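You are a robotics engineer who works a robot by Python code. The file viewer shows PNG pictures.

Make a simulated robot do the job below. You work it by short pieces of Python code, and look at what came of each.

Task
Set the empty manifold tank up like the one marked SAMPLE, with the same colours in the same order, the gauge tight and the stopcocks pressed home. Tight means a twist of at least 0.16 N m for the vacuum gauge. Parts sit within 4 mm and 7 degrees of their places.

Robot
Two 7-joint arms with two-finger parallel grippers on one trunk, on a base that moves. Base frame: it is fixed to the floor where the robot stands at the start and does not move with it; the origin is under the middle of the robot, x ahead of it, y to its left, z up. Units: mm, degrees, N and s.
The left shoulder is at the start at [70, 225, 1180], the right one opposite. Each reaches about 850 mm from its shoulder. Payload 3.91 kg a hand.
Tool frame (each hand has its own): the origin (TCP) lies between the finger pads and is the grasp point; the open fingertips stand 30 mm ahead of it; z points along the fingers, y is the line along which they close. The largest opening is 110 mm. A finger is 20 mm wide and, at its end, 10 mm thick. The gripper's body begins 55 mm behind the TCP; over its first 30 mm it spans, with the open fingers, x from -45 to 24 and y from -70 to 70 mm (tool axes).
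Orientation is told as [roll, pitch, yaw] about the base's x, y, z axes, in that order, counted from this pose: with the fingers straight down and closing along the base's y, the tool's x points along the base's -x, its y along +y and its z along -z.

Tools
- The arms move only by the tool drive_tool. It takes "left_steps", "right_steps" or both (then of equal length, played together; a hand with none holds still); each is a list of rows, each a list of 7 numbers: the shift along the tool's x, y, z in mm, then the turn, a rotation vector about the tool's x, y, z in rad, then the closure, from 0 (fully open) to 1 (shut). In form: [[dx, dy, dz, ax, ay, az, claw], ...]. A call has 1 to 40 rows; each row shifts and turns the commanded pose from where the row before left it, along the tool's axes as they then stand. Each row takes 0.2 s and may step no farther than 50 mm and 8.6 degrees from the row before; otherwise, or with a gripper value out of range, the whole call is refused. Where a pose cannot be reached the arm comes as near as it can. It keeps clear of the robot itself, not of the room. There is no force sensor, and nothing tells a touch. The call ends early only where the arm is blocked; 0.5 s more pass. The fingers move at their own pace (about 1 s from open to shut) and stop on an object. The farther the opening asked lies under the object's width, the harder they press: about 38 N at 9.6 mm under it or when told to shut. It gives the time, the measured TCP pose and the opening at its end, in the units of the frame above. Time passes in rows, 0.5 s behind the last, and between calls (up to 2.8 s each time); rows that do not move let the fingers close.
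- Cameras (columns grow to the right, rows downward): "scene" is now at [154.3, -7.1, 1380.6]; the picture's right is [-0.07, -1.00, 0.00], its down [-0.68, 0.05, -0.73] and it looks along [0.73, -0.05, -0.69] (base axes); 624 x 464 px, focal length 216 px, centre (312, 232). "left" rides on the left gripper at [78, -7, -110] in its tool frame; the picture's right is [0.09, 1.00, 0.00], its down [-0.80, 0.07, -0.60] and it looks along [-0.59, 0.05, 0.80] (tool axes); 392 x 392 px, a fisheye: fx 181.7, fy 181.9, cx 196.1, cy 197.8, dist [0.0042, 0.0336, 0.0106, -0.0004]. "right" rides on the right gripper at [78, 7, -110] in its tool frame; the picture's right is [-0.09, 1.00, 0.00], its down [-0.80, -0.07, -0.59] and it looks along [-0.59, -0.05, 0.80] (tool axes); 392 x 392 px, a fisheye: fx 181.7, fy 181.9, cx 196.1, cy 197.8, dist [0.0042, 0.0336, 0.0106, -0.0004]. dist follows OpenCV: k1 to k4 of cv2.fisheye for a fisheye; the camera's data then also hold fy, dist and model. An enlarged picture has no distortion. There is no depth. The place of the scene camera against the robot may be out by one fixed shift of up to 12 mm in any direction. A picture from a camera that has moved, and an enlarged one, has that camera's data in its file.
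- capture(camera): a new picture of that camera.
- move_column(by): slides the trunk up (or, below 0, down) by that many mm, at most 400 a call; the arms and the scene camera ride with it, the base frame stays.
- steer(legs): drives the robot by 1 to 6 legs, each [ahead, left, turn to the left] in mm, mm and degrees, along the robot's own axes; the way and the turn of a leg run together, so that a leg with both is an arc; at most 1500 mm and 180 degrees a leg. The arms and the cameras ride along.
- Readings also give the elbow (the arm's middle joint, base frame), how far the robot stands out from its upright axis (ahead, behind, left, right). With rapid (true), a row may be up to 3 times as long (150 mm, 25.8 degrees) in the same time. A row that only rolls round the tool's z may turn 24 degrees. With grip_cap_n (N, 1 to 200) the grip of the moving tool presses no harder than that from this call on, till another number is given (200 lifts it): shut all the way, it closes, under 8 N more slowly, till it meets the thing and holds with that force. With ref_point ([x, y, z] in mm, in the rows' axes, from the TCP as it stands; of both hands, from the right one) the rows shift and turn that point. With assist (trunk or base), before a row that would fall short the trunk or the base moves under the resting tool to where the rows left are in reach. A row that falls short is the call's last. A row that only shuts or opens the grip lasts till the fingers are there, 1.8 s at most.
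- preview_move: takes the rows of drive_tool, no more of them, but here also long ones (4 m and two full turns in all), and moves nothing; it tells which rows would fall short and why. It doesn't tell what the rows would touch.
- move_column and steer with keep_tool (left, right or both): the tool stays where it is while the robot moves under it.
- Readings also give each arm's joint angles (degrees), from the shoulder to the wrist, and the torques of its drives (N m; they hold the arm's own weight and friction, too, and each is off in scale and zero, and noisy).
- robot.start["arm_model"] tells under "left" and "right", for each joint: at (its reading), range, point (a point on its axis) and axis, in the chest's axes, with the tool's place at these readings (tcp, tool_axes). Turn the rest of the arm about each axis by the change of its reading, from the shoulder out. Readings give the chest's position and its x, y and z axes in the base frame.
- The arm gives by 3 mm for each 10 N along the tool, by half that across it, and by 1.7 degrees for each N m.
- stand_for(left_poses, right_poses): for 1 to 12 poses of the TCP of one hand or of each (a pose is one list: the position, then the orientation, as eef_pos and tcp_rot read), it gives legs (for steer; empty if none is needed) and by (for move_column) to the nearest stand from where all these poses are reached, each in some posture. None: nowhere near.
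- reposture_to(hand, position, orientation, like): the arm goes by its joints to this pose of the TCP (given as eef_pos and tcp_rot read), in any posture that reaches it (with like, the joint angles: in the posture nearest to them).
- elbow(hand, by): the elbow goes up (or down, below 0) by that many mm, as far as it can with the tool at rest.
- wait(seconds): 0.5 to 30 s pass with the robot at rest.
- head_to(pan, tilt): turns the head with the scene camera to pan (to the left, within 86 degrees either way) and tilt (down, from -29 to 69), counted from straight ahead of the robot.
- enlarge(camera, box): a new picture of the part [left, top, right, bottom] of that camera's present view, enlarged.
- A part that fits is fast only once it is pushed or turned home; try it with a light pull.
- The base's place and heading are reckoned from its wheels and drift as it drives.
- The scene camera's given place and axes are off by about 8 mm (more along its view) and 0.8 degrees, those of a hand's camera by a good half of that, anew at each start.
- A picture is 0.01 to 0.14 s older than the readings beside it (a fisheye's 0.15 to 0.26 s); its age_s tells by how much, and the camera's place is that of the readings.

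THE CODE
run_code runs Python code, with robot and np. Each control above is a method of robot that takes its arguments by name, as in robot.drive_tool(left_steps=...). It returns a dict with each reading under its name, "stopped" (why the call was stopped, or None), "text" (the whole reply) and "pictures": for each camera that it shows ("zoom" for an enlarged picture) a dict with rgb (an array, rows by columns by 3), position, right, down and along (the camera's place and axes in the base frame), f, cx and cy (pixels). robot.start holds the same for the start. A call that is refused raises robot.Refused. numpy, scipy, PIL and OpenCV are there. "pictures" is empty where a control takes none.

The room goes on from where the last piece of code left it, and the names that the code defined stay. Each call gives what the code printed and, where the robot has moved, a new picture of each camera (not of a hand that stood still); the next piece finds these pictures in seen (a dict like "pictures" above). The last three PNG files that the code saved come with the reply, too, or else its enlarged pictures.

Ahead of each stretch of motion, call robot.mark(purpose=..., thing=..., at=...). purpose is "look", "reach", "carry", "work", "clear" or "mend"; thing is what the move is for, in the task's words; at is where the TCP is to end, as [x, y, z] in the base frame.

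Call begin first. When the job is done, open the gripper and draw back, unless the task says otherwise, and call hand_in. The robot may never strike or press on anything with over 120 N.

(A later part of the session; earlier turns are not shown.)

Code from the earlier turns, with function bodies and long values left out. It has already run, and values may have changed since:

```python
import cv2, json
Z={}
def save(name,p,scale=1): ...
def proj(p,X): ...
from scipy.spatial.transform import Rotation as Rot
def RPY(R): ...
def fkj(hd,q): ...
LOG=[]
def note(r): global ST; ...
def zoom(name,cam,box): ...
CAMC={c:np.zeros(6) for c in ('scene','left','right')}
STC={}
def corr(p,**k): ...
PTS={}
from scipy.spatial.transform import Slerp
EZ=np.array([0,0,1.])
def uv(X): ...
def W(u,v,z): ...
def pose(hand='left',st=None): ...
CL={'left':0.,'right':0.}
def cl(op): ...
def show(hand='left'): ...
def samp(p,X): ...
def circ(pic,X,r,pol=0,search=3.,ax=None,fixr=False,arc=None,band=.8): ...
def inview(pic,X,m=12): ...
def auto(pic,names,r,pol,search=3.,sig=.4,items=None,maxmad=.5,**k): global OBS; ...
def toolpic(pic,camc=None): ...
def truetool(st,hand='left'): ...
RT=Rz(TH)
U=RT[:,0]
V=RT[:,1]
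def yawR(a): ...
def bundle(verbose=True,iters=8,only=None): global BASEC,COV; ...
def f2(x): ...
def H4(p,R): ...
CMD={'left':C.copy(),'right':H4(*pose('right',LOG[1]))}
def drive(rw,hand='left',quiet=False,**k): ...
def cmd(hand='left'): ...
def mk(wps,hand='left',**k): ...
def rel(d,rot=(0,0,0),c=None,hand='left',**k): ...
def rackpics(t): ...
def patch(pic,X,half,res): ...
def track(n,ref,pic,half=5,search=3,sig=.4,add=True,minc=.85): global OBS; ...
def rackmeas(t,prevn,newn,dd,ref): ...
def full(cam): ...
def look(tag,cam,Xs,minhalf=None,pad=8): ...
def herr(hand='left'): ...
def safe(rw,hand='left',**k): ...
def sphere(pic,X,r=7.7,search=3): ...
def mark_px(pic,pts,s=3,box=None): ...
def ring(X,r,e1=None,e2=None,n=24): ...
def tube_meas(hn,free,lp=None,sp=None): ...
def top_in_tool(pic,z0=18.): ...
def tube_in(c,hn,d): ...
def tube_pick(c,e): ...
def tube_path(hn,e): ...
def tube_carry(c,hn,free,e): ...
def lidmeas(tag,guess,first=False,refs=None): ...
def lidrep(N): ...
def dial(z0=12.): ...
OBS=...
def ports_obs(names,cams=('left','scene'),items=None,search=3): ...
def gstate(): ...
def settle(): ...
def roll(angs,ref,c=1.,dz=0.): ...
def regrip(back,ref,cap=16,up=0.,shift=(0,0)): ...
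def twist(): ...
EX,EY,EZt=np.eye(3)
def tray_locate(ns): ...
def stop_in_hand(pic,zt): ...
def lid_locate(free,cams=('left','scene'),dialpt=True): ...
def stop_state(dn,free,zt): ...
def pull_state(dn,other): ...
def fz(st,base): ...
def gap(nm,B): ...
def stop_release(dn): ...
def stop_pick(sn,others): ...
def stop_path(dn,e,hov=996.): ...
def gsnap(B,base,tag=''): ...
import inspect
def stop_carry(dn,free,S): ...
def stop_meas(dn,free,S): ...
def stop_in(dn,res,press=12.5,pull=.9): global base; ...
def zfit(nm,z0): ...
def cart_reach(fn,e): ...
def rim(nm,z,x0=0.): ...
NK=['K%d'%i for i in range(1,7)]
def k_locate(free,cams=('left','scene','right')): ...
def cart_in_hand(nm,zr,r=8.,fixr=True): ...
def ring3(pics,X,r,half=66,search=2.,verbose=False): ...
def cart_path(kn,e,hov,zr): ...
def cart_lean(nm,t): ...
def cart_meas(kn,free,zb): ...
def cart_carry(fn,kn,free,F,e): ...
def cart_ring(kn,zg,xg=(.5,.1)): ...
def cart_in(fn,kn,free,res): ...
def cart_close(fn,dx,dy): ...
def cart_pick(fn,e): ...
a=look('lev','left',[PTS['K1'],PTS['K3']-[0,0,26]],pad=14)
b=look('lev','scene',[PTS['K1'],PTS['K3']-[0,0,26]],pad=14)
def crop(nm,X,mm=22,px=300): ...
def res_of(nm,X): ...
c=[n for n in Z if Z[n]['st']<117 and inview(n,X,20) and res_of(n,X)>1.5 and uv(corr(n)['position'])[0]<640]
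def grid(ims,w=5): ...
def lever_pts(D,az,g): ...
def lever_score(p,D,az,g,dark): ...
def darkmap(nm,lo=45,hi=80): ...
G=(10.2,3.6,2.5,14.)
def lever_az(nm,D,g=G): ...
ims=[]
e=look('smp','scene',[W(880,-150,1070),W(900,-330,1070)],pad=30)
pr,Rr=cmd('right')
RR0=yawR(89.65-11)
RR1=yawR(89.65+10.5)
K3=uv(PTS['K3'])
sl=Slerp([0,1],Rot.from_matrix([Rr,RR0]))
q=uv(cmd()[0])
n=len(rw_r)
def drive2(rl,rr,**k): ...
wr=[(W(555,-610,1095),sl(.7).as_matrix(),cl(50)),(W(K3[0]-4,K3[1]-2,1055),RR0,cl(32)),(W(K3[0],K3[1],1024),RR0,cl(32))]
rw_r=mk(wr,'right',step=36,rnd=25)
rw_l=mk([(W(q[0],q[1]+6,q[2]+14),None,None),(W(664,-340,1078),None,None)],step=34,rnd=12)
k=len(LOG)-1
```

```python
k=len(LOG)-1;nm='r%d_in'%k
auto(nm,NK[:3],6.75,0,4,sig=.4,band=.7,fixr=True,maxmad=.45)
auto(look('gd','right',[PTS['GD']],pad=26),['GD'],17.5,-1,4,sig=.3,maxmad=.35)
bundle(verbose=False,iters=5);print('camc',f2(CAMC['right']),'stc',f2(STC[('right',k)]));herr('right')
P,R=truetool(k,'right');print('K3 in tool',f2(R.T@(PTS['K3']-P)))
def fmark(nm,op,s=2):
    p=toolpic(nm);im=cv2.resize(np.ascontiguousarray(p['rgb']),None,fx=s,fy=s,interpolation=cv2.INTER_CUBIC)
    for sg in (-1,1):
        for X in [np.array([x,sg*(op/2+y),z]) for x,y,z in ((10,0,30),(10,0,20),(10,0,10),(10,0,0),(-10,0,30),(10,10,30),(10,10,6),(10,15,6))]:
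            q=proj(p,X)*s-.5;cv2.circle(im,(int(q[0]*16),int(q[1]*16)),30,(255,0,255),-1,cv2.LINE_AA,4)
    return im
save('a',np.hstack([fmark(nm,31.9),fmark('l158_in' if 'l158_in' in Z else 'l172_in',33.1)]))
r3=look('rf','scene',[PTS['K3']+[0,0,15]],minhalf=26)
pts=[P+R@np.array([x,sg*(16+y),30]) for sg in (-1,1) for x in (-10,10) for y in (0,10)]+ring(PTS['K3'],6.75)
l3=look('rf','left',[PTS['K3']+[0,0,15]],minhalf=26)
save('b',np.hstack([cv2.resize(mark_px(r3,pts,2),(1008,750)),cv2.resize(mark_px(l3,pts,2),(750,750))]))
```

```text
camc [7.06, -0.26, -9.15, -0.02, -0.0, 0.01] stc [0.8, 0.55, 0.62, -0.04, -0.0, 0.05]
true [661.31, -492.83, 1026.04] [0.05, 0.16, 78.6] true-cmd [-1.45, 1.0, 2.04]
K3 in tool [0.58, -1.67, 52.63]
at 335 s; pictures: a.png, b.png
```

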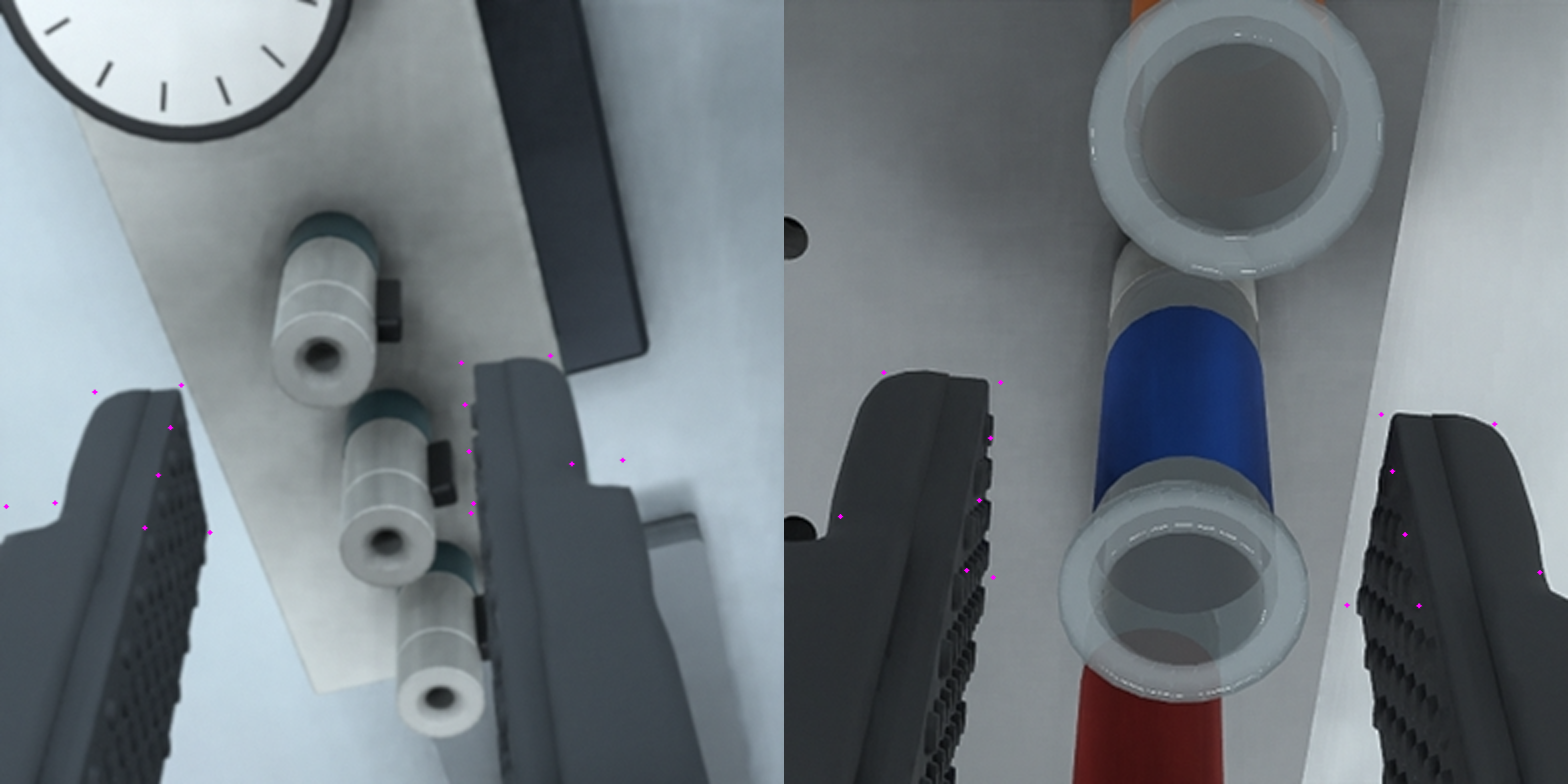

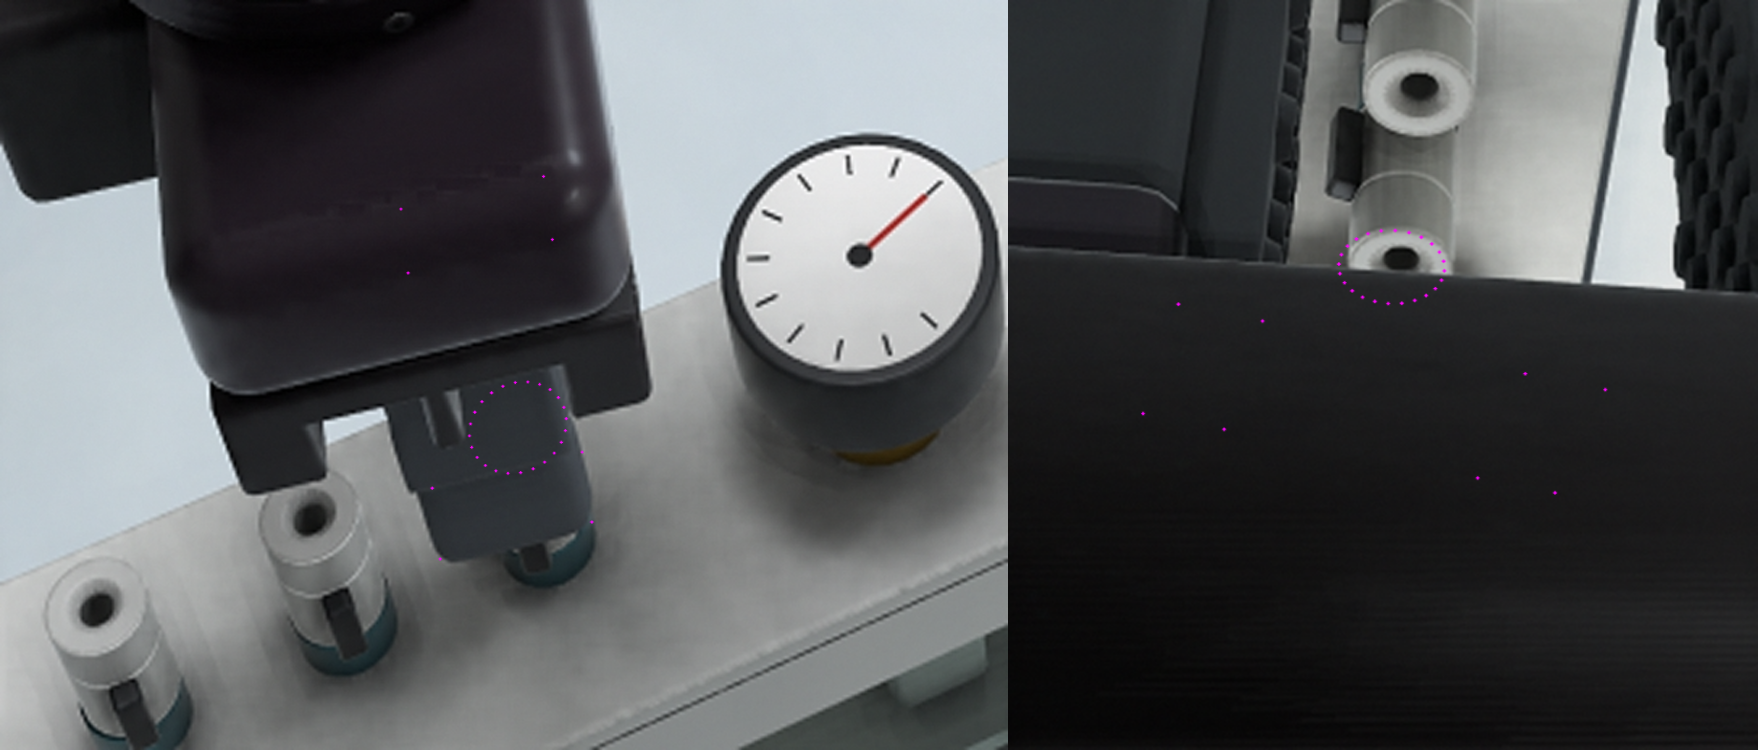

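```python
robot.mark(purpose='mend',thing='stopcock 3, its lever turned',at=(PTS['K3']+[0,0,20.5]).tolist())
p,R=cmd('right')
drive(mk([(p+R@[.6,-2.2,14],None,cl(28)),(p+R@[.6,-2.2,32.],None,cl(26))],'right',step=10,rnd=4),'right');settle()
def rmeas(tag=''):
    k=len(LOG)-1;nm='r%d_in'%k;zoom(nm,'right',[155,128,237,210])
    auto(nm,NK[:3],6.75,0,3,sig=.4,band=.7,fixr=True,maxmad=.45)
    auto(look('gd','right',[PTS['GD']],pad=28),['GD'],17.5,-1,3,sig=.3,maxmad=.35)
    bundle(verbose=False,iters=4);herr('right');P,R=truetool(k,'right');t=R.T@(PTS['K3']-P)-[0,.65,0];print(tag,'K3 in tool',f2(t));return t,nm
t,nm=rmeas();save('a',fmark(nm,ST['right_opening']))
```

```text
right t 336.9 uvz [664.29, -494.34, 992.3] rpy [0.3, 0.3, 78.7] open 26.0 q [102.1, -10.7, -121.7, 79.4, -58.6, 17.6, 80.9] tau [16.16, 1.18, 6.67, -2.82, -0.23, 0.0, -0.08] chest z 1342.5 stopped None
   read-cmd [-0.5, 0.51, 0.3] [-0.24, 0.35, 0.05]
true [663.54, -493.48, 994.23] [0.36, 0.22, 78.7] true-cmd [-1.25, 1.38, 2.23]
 K3 in tool [0.45, -0.11, 20.83]
at 337 s; pictures: scene, right, a.png
```

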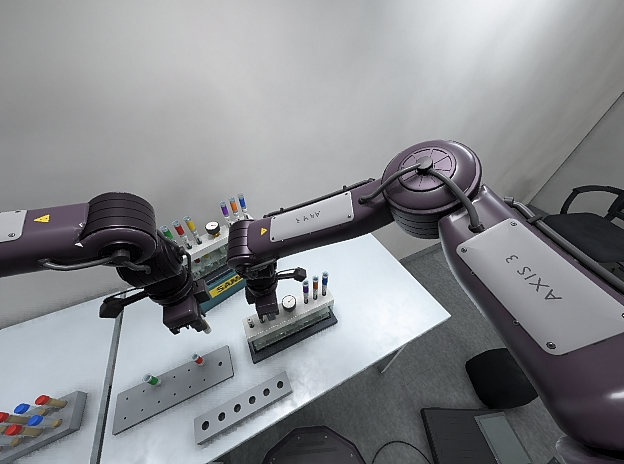

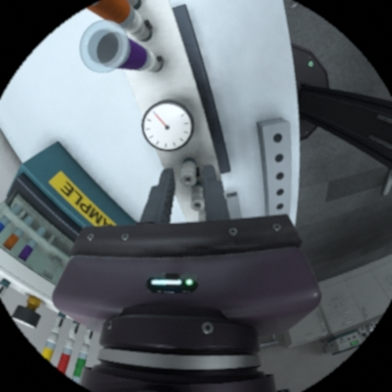

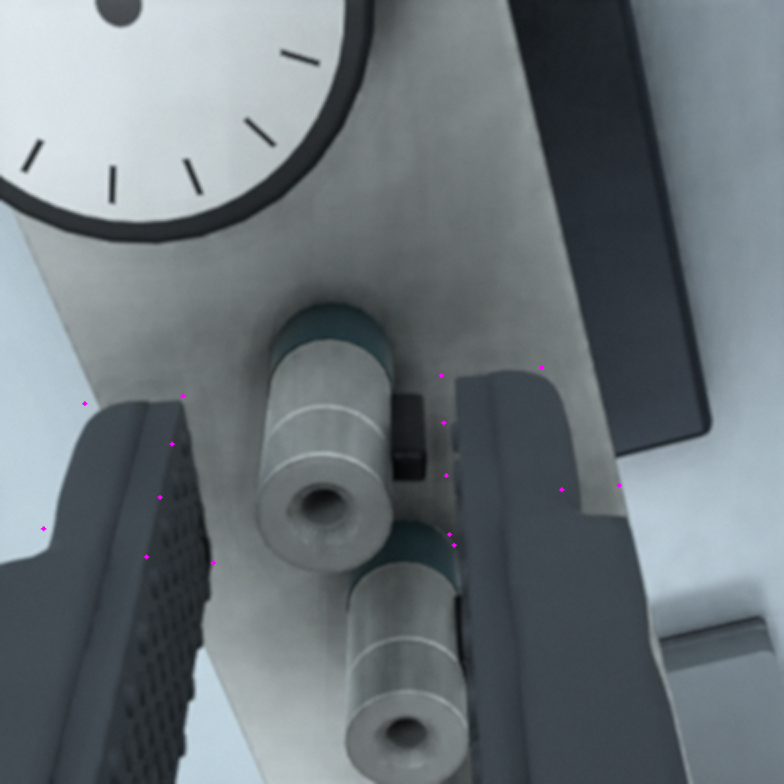

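```python
drive([[0,0,0,0,0,0,1.]],'right',grip_cap_n=200);settle();baseR=ST
t0,n0=rmeas('gripped')
if 11.5<ST['right_opening']<13.6:
    a=np.radians(-21.5/3)
    drive([[0,0,-1.5,0,0,0,1.],[0,0,-1.5,0,0,0,1.],[0,0,-1.,0,0,0,1.],[0,0,0,0,0,a,1.],[0,0,0,0,0,a,1.],[0,0,0,0,0,a,1.]],'right');settle()
    k=len(LOG)-1;n1='r%d_in'%k;zoom(n1,'right',[155,128,237,210])
    save('a',np.hstack([Z[n0]['rgb'],Z[n1]['rgb']]),2)
    r3=look('rf','scene',[PTS['K3']],minhalf=36);save('b',Z[r3]['rgb'],1.4)
```

```text
right t 338.2 uvz [661.88, -492.83, 993.5] rpy [0.2, 0.2, 78.8] open 16.0 q [102.0, -10.5, -121.7, 79.7, -58.4, 17.4, 80.9] tau [16.67, 1.86, 6.14, -4.08, -0.06, -0.53, -0.18] chest z 1343.2 stopped None
   read-cmd [-2.91, 2.02, 1.5] [-0.16, 0.24, 0.15]
skip r202_in K3 (np.float64(6.75), np.float64(0.6))
true [662.09, -493.4, 993.84] [0.28, 0.12, 78.79] true-cmd [-2.7, 1.46, 1.84]
gripped K3 in tool [0.28, -1.52, 20.43]
at 339 s; pictures: scene, right, 1039_zoom.png, 1041_zoom.png
```

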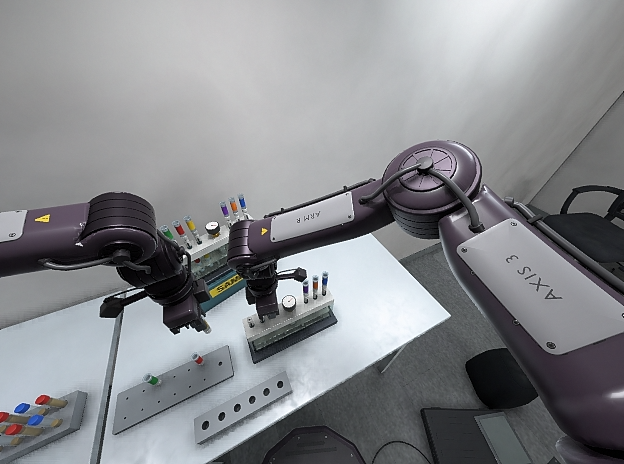

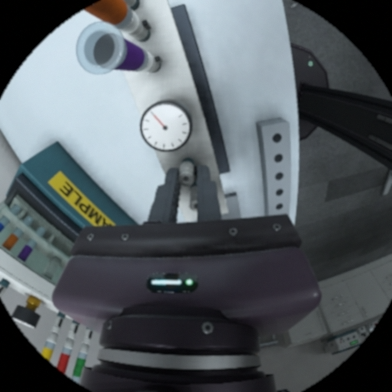

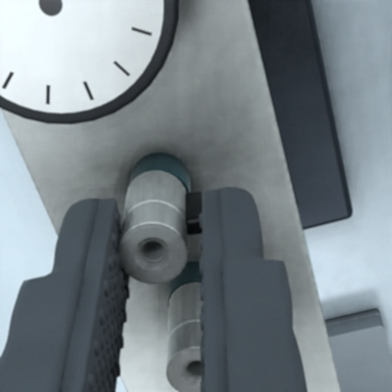

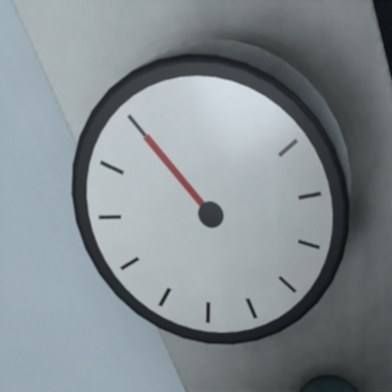

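```python
from scipy.optimize import minimize
sets=[(n,i) for n,i in (('r178_t',4),('r178_t',5),('r162_t',4),('r162_t',5),('r162_t',6),('s196_lev',1),('s196_lev',2),('l196_lev',2),('l162_in',6),('l178_in',5)) if n in Z and inview(n,PTS['D%d'%i]+[0,0,10],30)]
print(sets);DK={n:darkmap(n,50,90) for n,_ in sets};PC={n:corr(n) for n,_ in sets}
def sc(g):return -sum(lever_score(PC[n],PTS['D%d'%i],0.,g,DK[n])/res_of(n,PTS['D%d'%i])**2 for n,i in sets)
r=minimize(sc,[10.2,3.6,2.5,15.],method='Nelder-Mead',options=dict(initial_simplex=np.array([10.2,3.6,2.5,15.])+np.r_[np.zeros((1,4)),np.eye(4)*1.],xatol=.03,fatol=.01));print(r.x)
G=tuple(r.x)
ims=[cv2.resize(mark_px(n,lever_pts(PTS['D%d'%i],0,G)+ring(PTS['K%d'%i],6.75),4,(PTS['D%d'%i]+[0,0,14],int(res_of(n,PTS['D%d'%i])*4*44))),(390,390)) for n,i in sets[:4]]
save('a',np.hstack(ims))
save('b',mark_px(n0,ring(PTS['K3'],6.75)+ring(PTS['D3'],7),2))
```

```text
[('r178_t', 4), ('r178_t', 5), ('r162_t', 4), ('r162_t', 5), ('r162_t', 6), ('s196_lev', 1), ('s196_lev', 2), ('l196_lev', 2), ('l162_in', 6), ('l178_in', 5)]
[ 9.5  2.9  3.  15.4]
Traceback (most recent call last):
  File "code146", line 7, in <module>
    ims=[cv2.resize(mark_px(n,lever_pts(PTS['D%d'%i],0,G)+ring(PTS['K%d'%i],6.75),4,(PTS['D%d'%i]+[0,0,14],int(res_of(n,PTS['D%d'%i])*4*44))),(390,390)) for n,i in sets[:4]]
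                              ~~~~~~~~~~~~~~~~~~~~~~~~~~~^~~~~~~~~~~~~~~~~~~~~~~~
ValueError: operands could not be broadcast together with shapes (8,3) (24,3)
at 339 s; pictures: none, as the robot has not moved
```

```python
G=(9.8,3.2,3.,16.)
ims=[cv2.resize(mark_px(n,list(lever_pts(PTS['D%d'%i],0,G))+ring(PTS['K%d'%i],6.75),4,(PTS['D%d'%i]+[0,0,14],int(res_of(n,PTS['D%d'%i])*4*44))),(390,390)) for n,i in sets[:4]]
save('a',np.hstack(ims))
r3=look('rf','scene',[PTS['K3']],minhalf=36);l3=look('rf','left',[PTS['K3']-[0,0,10]],minhalf=26)
save('b',np.hstack([mark_px(n0,ring(PTS['K3'],6.75)+ring(PTS['D3'],7),2),mark_px(l3,ring(PTS['K3'],6.75)+ring(PTS['K2'],6.75),2)]))
def fzh(st,base,h='right'):
    q=st[h+'_joint angles'];J=fkj(h,q)[2][:3]/1000
    dt=np.array(st[h+'_joint torques'])-np.array(base[h+'_joint torques']);w=1/np.array([.45,.45,.35,.3,.1,.08,.04])
    return f2(uv(np.linalg.lstsq(J.T*w[:,None],dt*w,rcond=None)[0]))
baseR=LOG[200];print(fzh(ST,baseR),baseR['right_opening'])
```

```text
[4.09, -0.17, 0.09] 26.0
at 339 s; pictures: a.png, b.png
```

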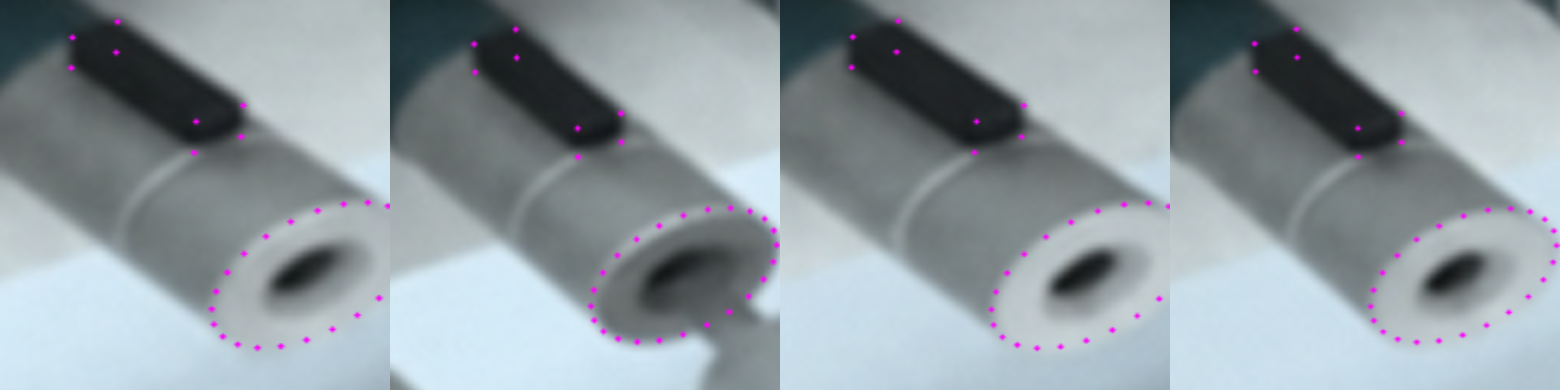

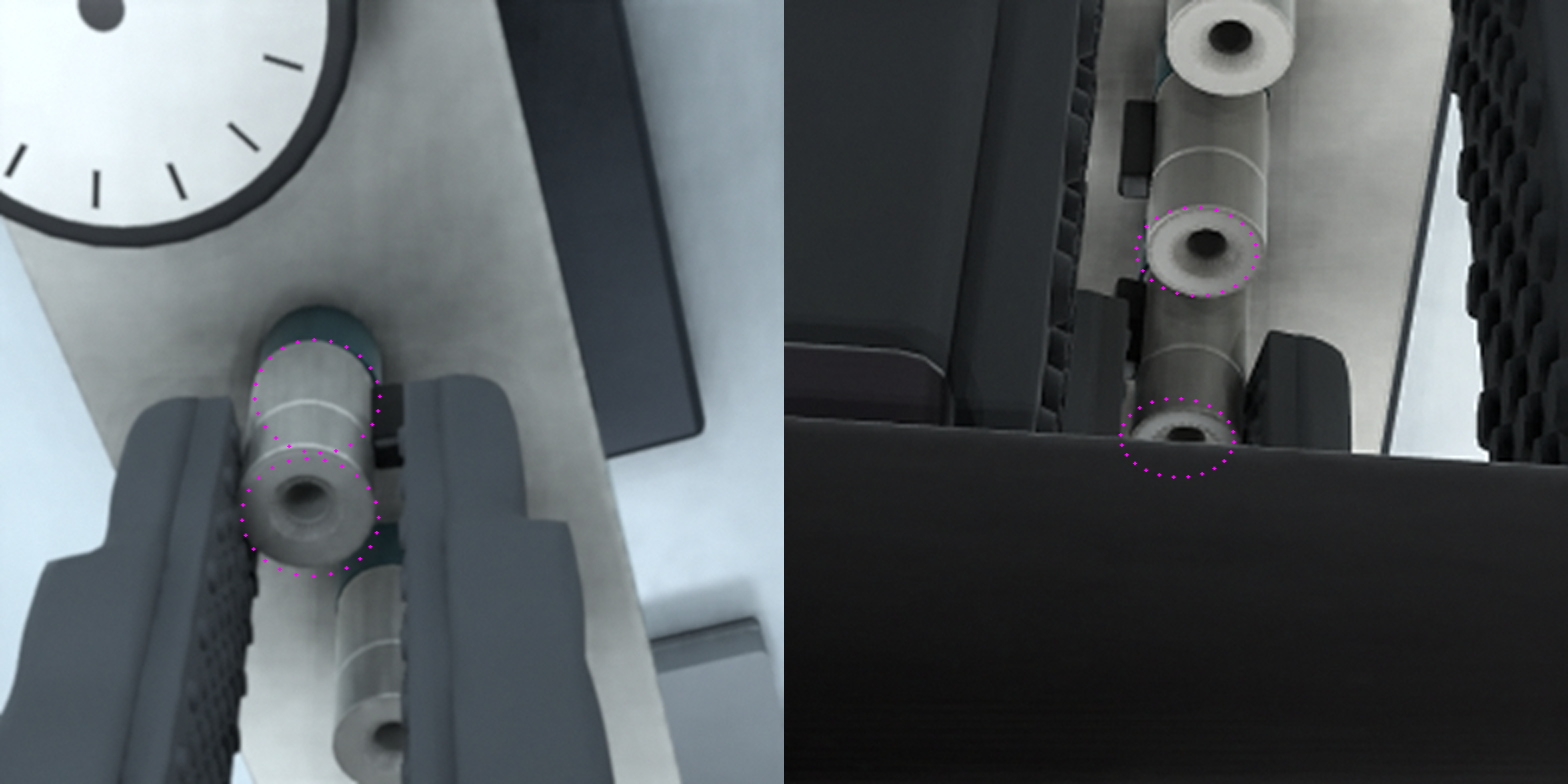

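```python
drive([[0,0,0,0,0,0,cl(22)],[0,0,-3.,0,0,0,cl(22)],[0,0,0,0,0,0,cl(22)],[0,0,0,0,0,0,1.]],'right');settle()
t0,n0=rmeas('gripped');print(fzh(ST,baseR))
save('a',mark_px(n0,ring(PTS['K3'],6.75)+ring(PTS['D3'],7),2))
```

```text
right t 340.4 uvz [663.8, -494.47, 995.9] rpy [-0.1, 0.4, 78.8] open 11.9 q [102.5, -10.5, -121.5, 79.9, -58.8, 17.3, 81.0] tau [16.3, 1.31, 6.9, -2.9, 0.05, -0.06, -0.15] chest z 1342.7 stopped None
   read-cmd [-0.99, 0.38, 0.9] [-0.41, -0.02, 0.15]
skip r204_in K3 (np.float64(6.75), np.float64(0.72))
true [663.52, -494.38, 996.75] [-0.16, 0.42, 78.8] true-cmd [-1.27, 0.48, 1.75]
gripped K3 in tool [-0.53, 0.23, 23.34]
[0.68, 1.14, -0.65]
at 341 s; pictures: scene, right, a.png
```

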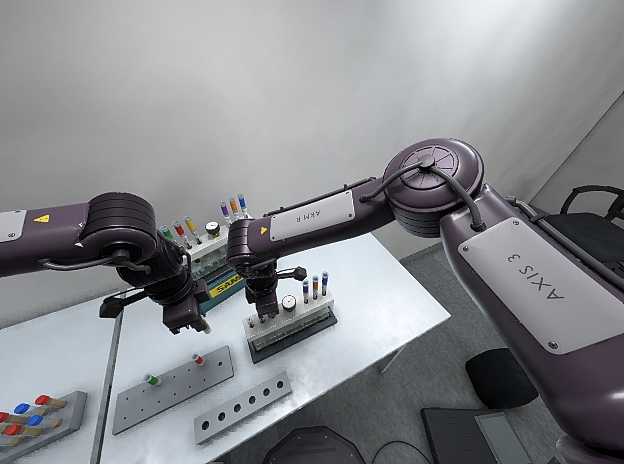

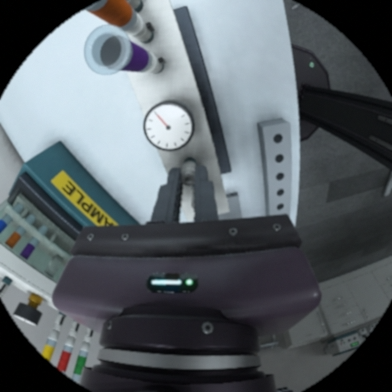

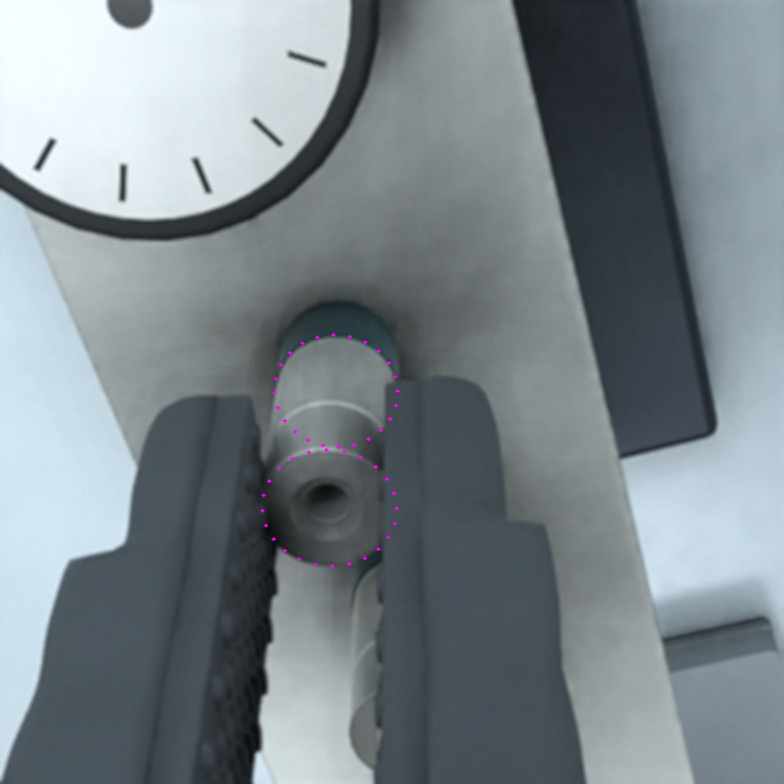

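```python
l4=look('rf','left',[PTS['K3']-[0,0,10]],minhalf=26);s4=look('rf','scene',[PTS['K3']-[0,0,10]],minhalf=26)
ns=[n for n in Z if n.endswith('_rf') and Z[n]['cam']=='left'];print(ns)
for n in ns:auto(n,['K2','K1'],6.75,0,3,sig=.4,band=.7,fixr=True,maxmad=.45)
bundle(verbose=False,iters=4)
ims=[]
for n in ns:
    az2,az3=lever_az(n,PTS['D2'],G),lever_az(n,PTS['D3'],G);print(n,az2,az3)
    ims.append(mark_px(n,list(lever_pts(PTS['D2'],0,G))+list(lever_pts(PTS['D3'],21.5,G)),5,(PTS['D3']+W(-4,12,14),520)))
save('a',np.hstack(ims));save('b',Z[s4]['rgb'],1.2)
```

```text
['l3_rf', 'l4_rf', 'l5_rf', 'l198_rf', 'l202_rf', 'l204_rf']
code140:15: RuntimeWarning: invalid value encountered in scalar divide
  p=corr(nm);dk=darkmap(nm);azs=np.arange(-35,36,1.);s=np.array([lever_score(p,D,a,g,dk) for a in azs]);w=np.clip(s-(s.max()-.12*abs(s.max())),0,None);return float((w*azs).sum()/w.sum())
l3_rf nan nan
l4_rf nan nan
l5_rf nan nan
l198_rf 17.670603355610123 28.06160984906317
l202_rf 8.906502164845582 -1.5671894461679732
l204_rf 9.7001276099157 -16.693802344273365
at 341 s; pictures: b.png
```

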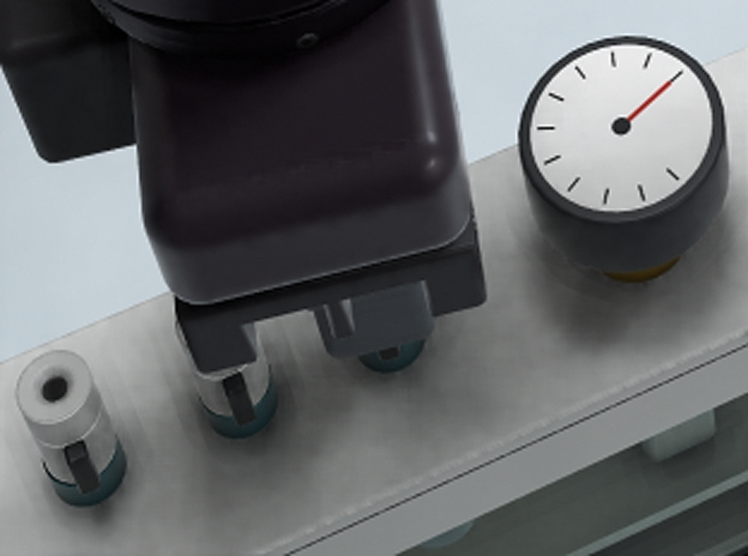

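```python
OBS=[o for o in OBS if o[1] not in ('l3_rf','l4_rf','l5_rf')]
def lever_low(nm,D,zs=(3.3,4.,4.7)):
    p=corr(nm);a=np.arange(-70,70.1,1.);out=[]
    prof=np.mean([samp(p,np.array([D+9.7*(-np.cos(np.radians(x))*U+np.sin(np.radians(x))*V)+[0,0,z] for x in a]))[0] for z in zs],0)
    return a,prof
import matplotlib
ims=[]
for n in ('s196_lev','s202_rf',s4):
    for i in (2,3):
        D=PTS['D%d'%i];pts=[D+9.8*(-np.cos(np.radians(x))*U+np.sin(np.radians(x))*V)+[0,0,2.] for x in (-20,-10,0,10,20,30,40)]+ring(D-[0,0,10],7)
        ims.append(cv2.resize(mark_px(n,pts,6,(D+W(-4,0,0),int(res_of(n,D)*6*24))),(390,390)))
save('a',np.vstack([np.hstack(ims[0::2]),np.hstack(ims[1::2])]))
save('b',np.hstack([cv2.resize(crop(n,PTS['D3']+W(-4,12,14),42,520),(520,520)) for n in ns[3:]]))
```

```text
Traceback (most recent call last):
  File "code150", line 6, in <module>
    import matplotlib
ModuleNotFoundError: No module named 'matplotlib'
at 341 s; pictures: none, as the robot has not moved
```

```python
ims=[]
for n in ('s196_lev','s202_rf',s4):
    for i in (2,3):
        D=PTS['D%d'%i];pts=[D+9.8*(-np.cos(np.radians(x))*U+np.sin(np.radians(x))*V)+[0,0,2.] for x in (-20,-10,0,10,20,30,40)]+ring(D-[0,0,10],7)
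        ims.append(cv2.resize(mark_px(n,pts,6,(D+W(-4,0,0),int(res_of(n,D)*6*24))),(390,390)))
save('a',np.vstack([np.hstack(ims[0::2]),np.hstack(ims[1::2])]))
save('b',np.hstack([cv2.resize(crop(n,PTS['D3']+W(-4,12,14),30,520),(520,520)) for n in ns[3:]]))
```

```text
at 341 s; pictures: a.png, b.png
```

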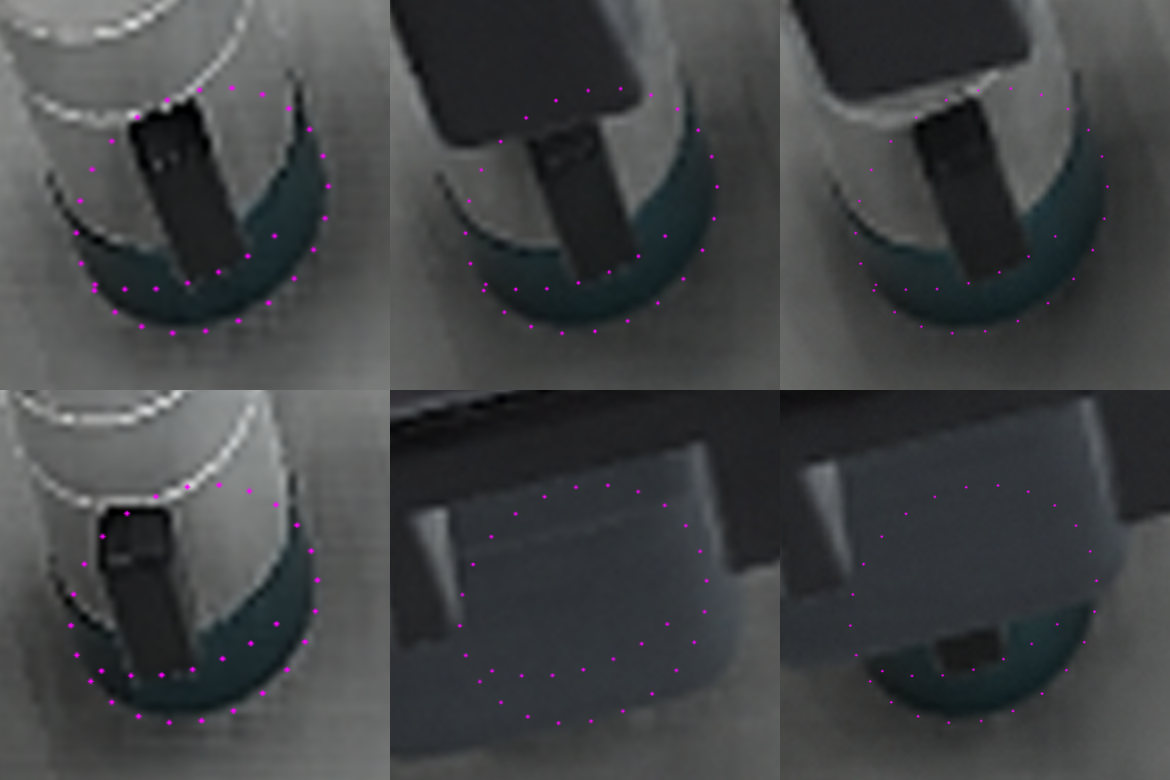

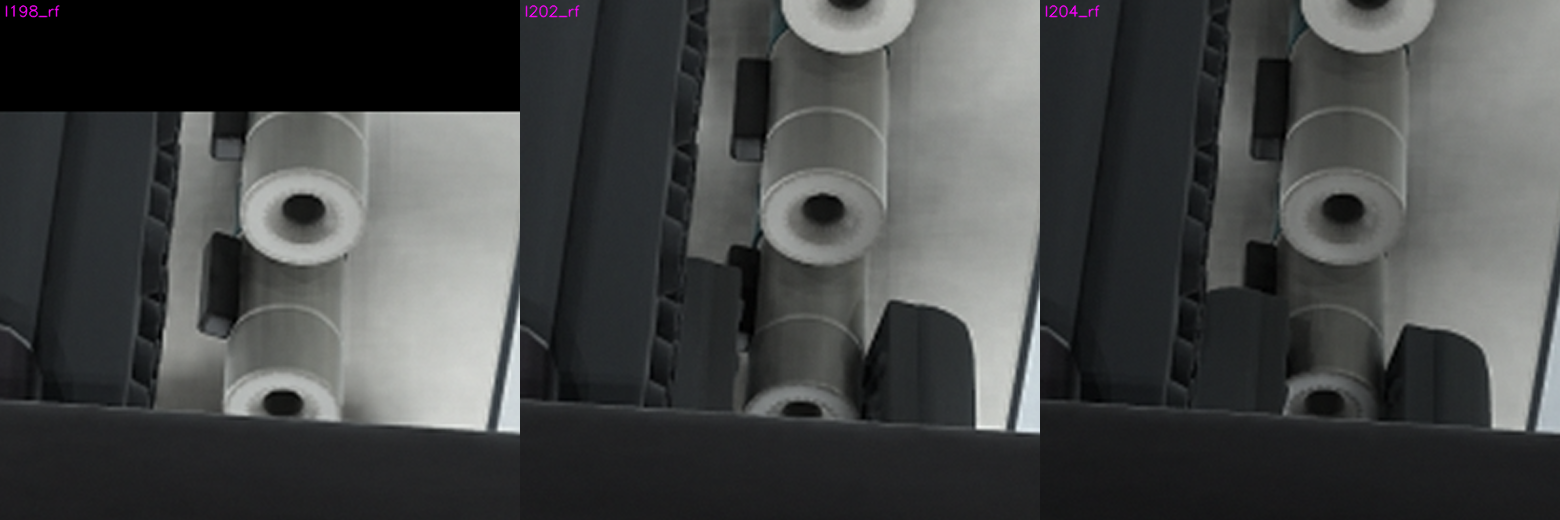

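```python
robot.mark(purpose='mend',thing='stopcock 3, turn and press home',at=(PTS['K3']+[0,0,23.3]).tolist())
a=np.radians(-11.2/2);baseR=ST
drive([[0,0,-1.2,0,0,0,1.],[0,0,-1.0,0,0,0,1.],[0,0,0,0,0,a,1.],[0,0,0,0,0,a,1.],[0,0,0,0,0,0,1.]]+[[0,0,z,0,0,0,1.] for z in (2.2,3.5,3.5,3.5,2.)],'right');settle()
print(fzh(ST,baseR),fzh(LOG[-2],baseR));t1,n1=rmeas('pressed')
s5=look('rf','scene',[PTS['K3']-[0,0,10]],minhalf=26)
D=PTS['D3'];pts=[D+9.8*(-np.cos(np.radians(x))*U+np.sin(np.radians(x))*V)+[0,0,2.] for x in (-20,-10,0,10,20,30,40)]+ring(D-[0,0,10],7)
save('a',np.hstack([mark_px(n1,ring(PTS['K3'],6.75)+ring(PTS['D3'],7),2),cv2.resize(mark_px(s5,pts,6,(D+W(-4,0,0),int(res_of(s5,D)*6*30))),(784,784))]))
```

```text
right t 343.2 uvz [663.28, -494.69, 995.6] rpy [-0.1, 0.2, 89.7] open 12.3 q [101.8, -10.8, -121.7, 78.7, -58.7, 17.5, 69.3] tau [5.82, -0.74, 1.02, -1.79, 0.89, -0.8, -0.17] chest z 1343.5 stopped None
   read-cmd [-1.51, 0.16, 13.1] [-0.2, -0.1, -0.15]
[4.69, 1.04, -29.36] [5.14, 1.4, -29.48]
true [663.54, -494.39, 996.22] [-0.08, 0.22, 89.68] true-cmd [-1.26, 0.46, 13.72]
pressed K3 in tool [-0.62, 0.06, 22.8]
at 344 s; pictures: scene, right, a.png
```

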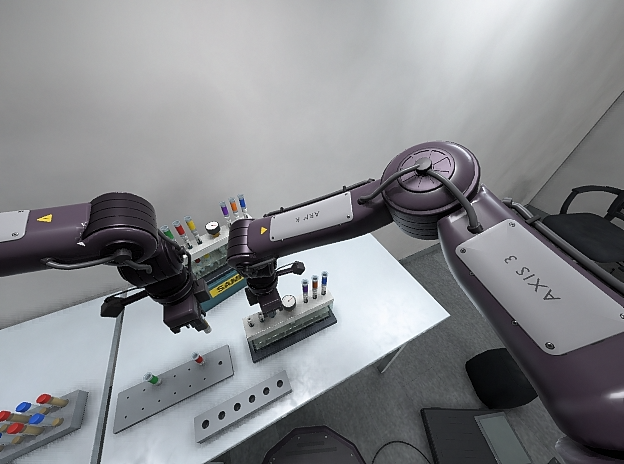

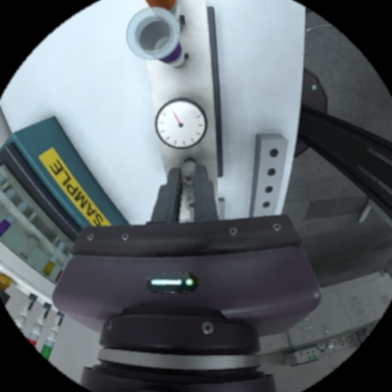

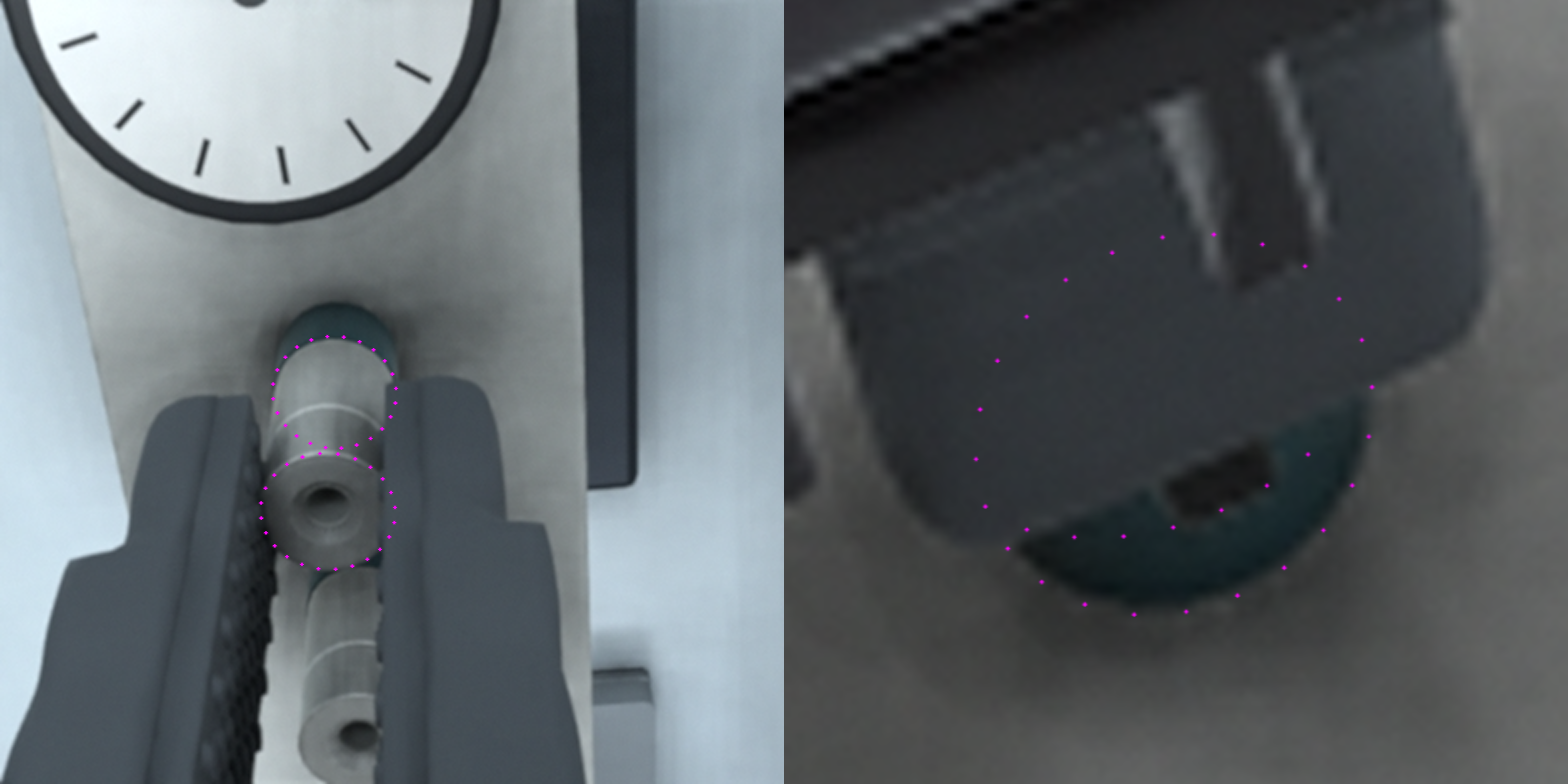

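```python
def rgap(nm):
    P,R=truetool(Z[nm]['st'],'right');p=toolpic(nm);B=R.T@(PTS['D3']-P)
    b=circ(p,B,6.75,0,1.5,ax=(EX,EY),fixr=True,arc=np.arange(-56,57,3.),band=.5)
    c=circ(p,b['X']+[0,0,10],7.,0,2.5,ax=(EX,EY),fixr=True,arc=np.arange(-56,57,3.),band=.5)
    o=p['position'];d=c['X']-o;X=o+d*(b['X'][0]-o[0])/d[0];return round(X[2]-b['X'][2]-10,2)
print(rgap(n1),rgap('r200_in'))
drive([[0,0,z,0,0,0,1.] for z in (-4,-4,-2.4,-1.2,-.7,-.4)],'right');settle()
print(fzh(ST,baseR),fzh(LOG[-2],baseR));t2,n2=rmeas('pull');print(rgap(n2))
save('a',np.hstack([Z[n1]['rgb'],Z[n2]['rgb']]),2)
```

```text
-0.46 -0.49
right t 345.0 uvz [663.38, -494.73, 995.6] rpy [-0.0, 0.2, 89.6] open 12.1 q [102.1, -10.2, -121.2, 80.0, -58.9, 16.9, 69.9] tau [17.74, 1.54, 8.61, -2.67, -0.02, 0.01, -0.17] chest z 1343.1 stopped None
   read-cmd [-1.42, 0.13, 0.4] [-0.2, 0.0, -0.25]
[0.23, -0.54, 4.49] [-0.82, -0.16, 6.1]
skip r208_in K2 (np.float64(6.75), np.float64(0.55))
skip r208_in K3 (np.float64(6.75), np.float64(0.49))
true [663.41, -494.57, 996.7] [-0.03, 0.14, 89.57] true-cmd [-1.38, 0.28, 1.5]
pull K3 in tool [-0.76, -0.08, 23.28]
-0.41
at 346 s; pictures: scene, a.png
```

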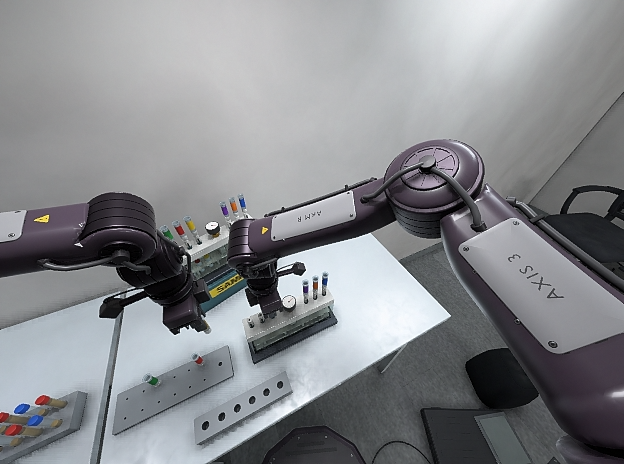

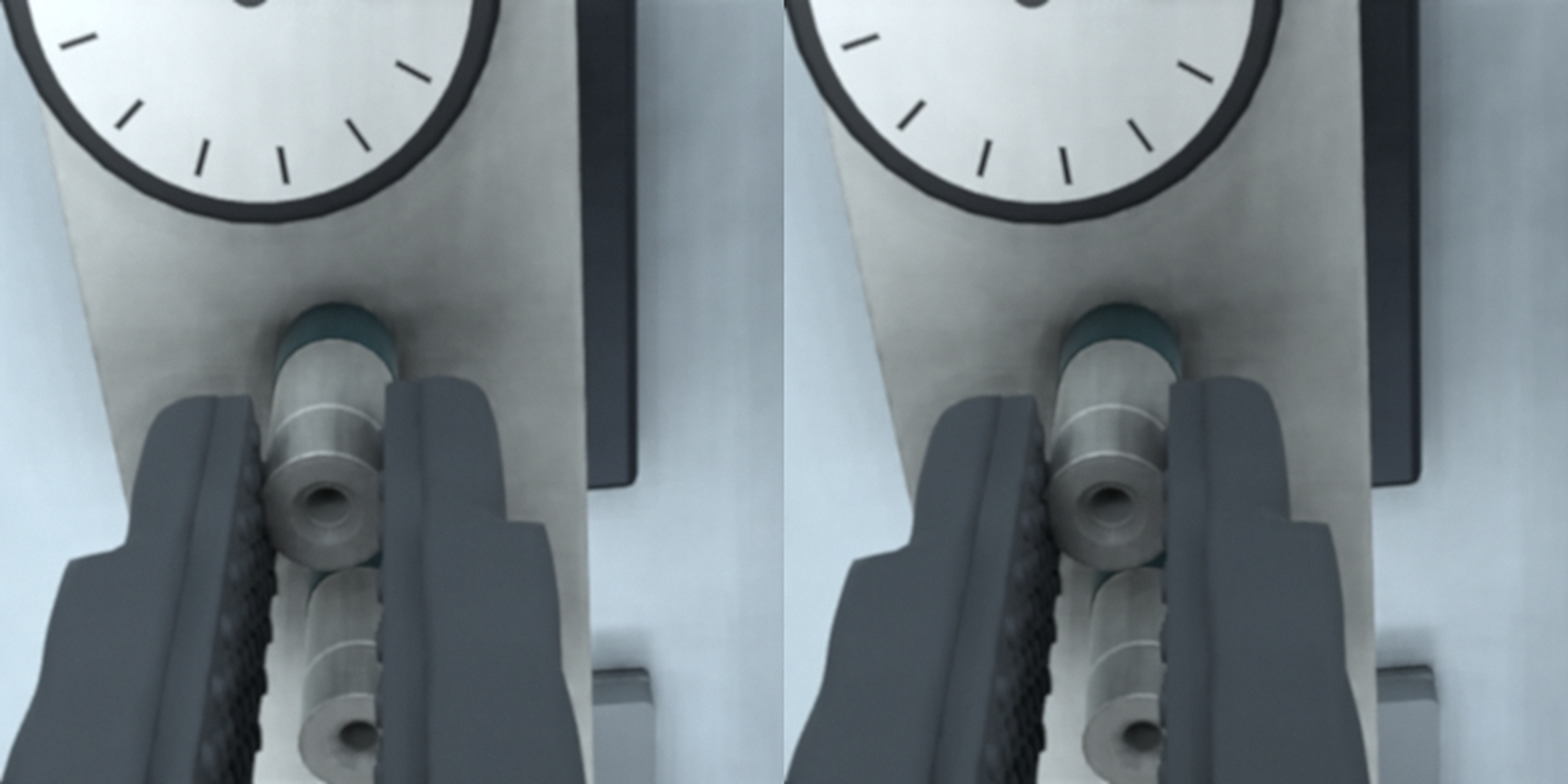

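```python
robot.mark(purpose='clear',thing='stopcock 3',at=W(500,-700,1090).tolist())
drive([[0,0,1.3,0,0,0,1.],[0,0,0,0,0,0,cl(24)]],'right',quiet=True)
q=uv(cmd('right')[0])
rw_r=mk([(W(q[0],q[1],q[2]+32),None,cl(26)),(W(600,-520,1062),yawR(68),cl(45)),(W(500,-700,1090),yawR(-5),0.)],'right',step=36,rnd=18)
rw_l=[[0,0,0,0,0,0,1.]]*6+mk([(W(664.9,-478,1074),None,None),(W(664.9,-492.4,1058.5),None,None)],step=26,rnd=14)
print(len(rw_r),len(rw_l))
robot.mark(purpose='carry',thing='yellow cartridge',at=(PTS['K3']+[0,0,77]).tolist())
if drive2(rw_l,rw_r) is not None:
    settle();res=cart_meas('K3',NK[:2],51.7)
    b=look('lev','scene',[PTS['K1'],PTS['K3']-[0,0,26]],pad=14);print([(i,round(lever_az(b,PTS['D%d'%i],(10.2,3.6,2.5,14.)),1)) for i in (1,2,3)])
```

```text
16 15
left t 350.9 uvz [664.12, -493.41, 1061.7] rpy [0.0, 0.0, -90.1] open 18.8 q [108.7, 27.1, -115.2, 107.8, -69.3, 10.7, 101.0] tau [13.87, 0.11, 5.68, -3.56, -0.18, 0.12, -0.13] chest z 1342.1 stopped None
   read-cmd [-0.78, -1.01, 3.2]
right t 350.9 uvz [499.1, -699.5, 1093.9] rpy [0.0, 0.1, -4.8] open 107.7 q [117.4, 44.2, -116.8, 129.4, -72.4, 10.4, 154.9] tau [11.68, -2.38, 6.45, -1.64, -0.07, -0.03, -0.12] chest z 1342.1 stopped None
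   read-cmd [-0.9, 0.5, 3.9]
skip s211_kK1 K1 (np.float64(6.75), np.float64(0.41))
skip r211_gd GD None
stc {'left': [0.24, 0.38, 0.27, -0.02, 0.02, -0.02], 'scene': [-0.04, 0.02, -0.07, -0.01, -0.0, 0.0], 'right': [-0.35, -0.08, 0.28, 0.01, -0.04, 0.01]}
true [663.42, -493.81, 1061.62] [0.05, -0.06, -90.06] true-cmd [-1.48, -1.41, 3.12]
band edge: tool [0.83, 0.19, 51.45] rel K3 [0.8, 0.82, 36.76] [7.8, 8.08] [0.14, 0.14] [0.11, 0.03] | white ring [0.81, 0.89, 36.64] [7.71, 7.42, 7.63] [0.1, 0.14, 0.04]
lean [0.32, 0.06] tip-top [0.99, 0.86, 3.06]
[(1, -0.6), (2, 0.9), (3, -1.7)]
at 351 s; pictures: scene, right, left, a.png
```

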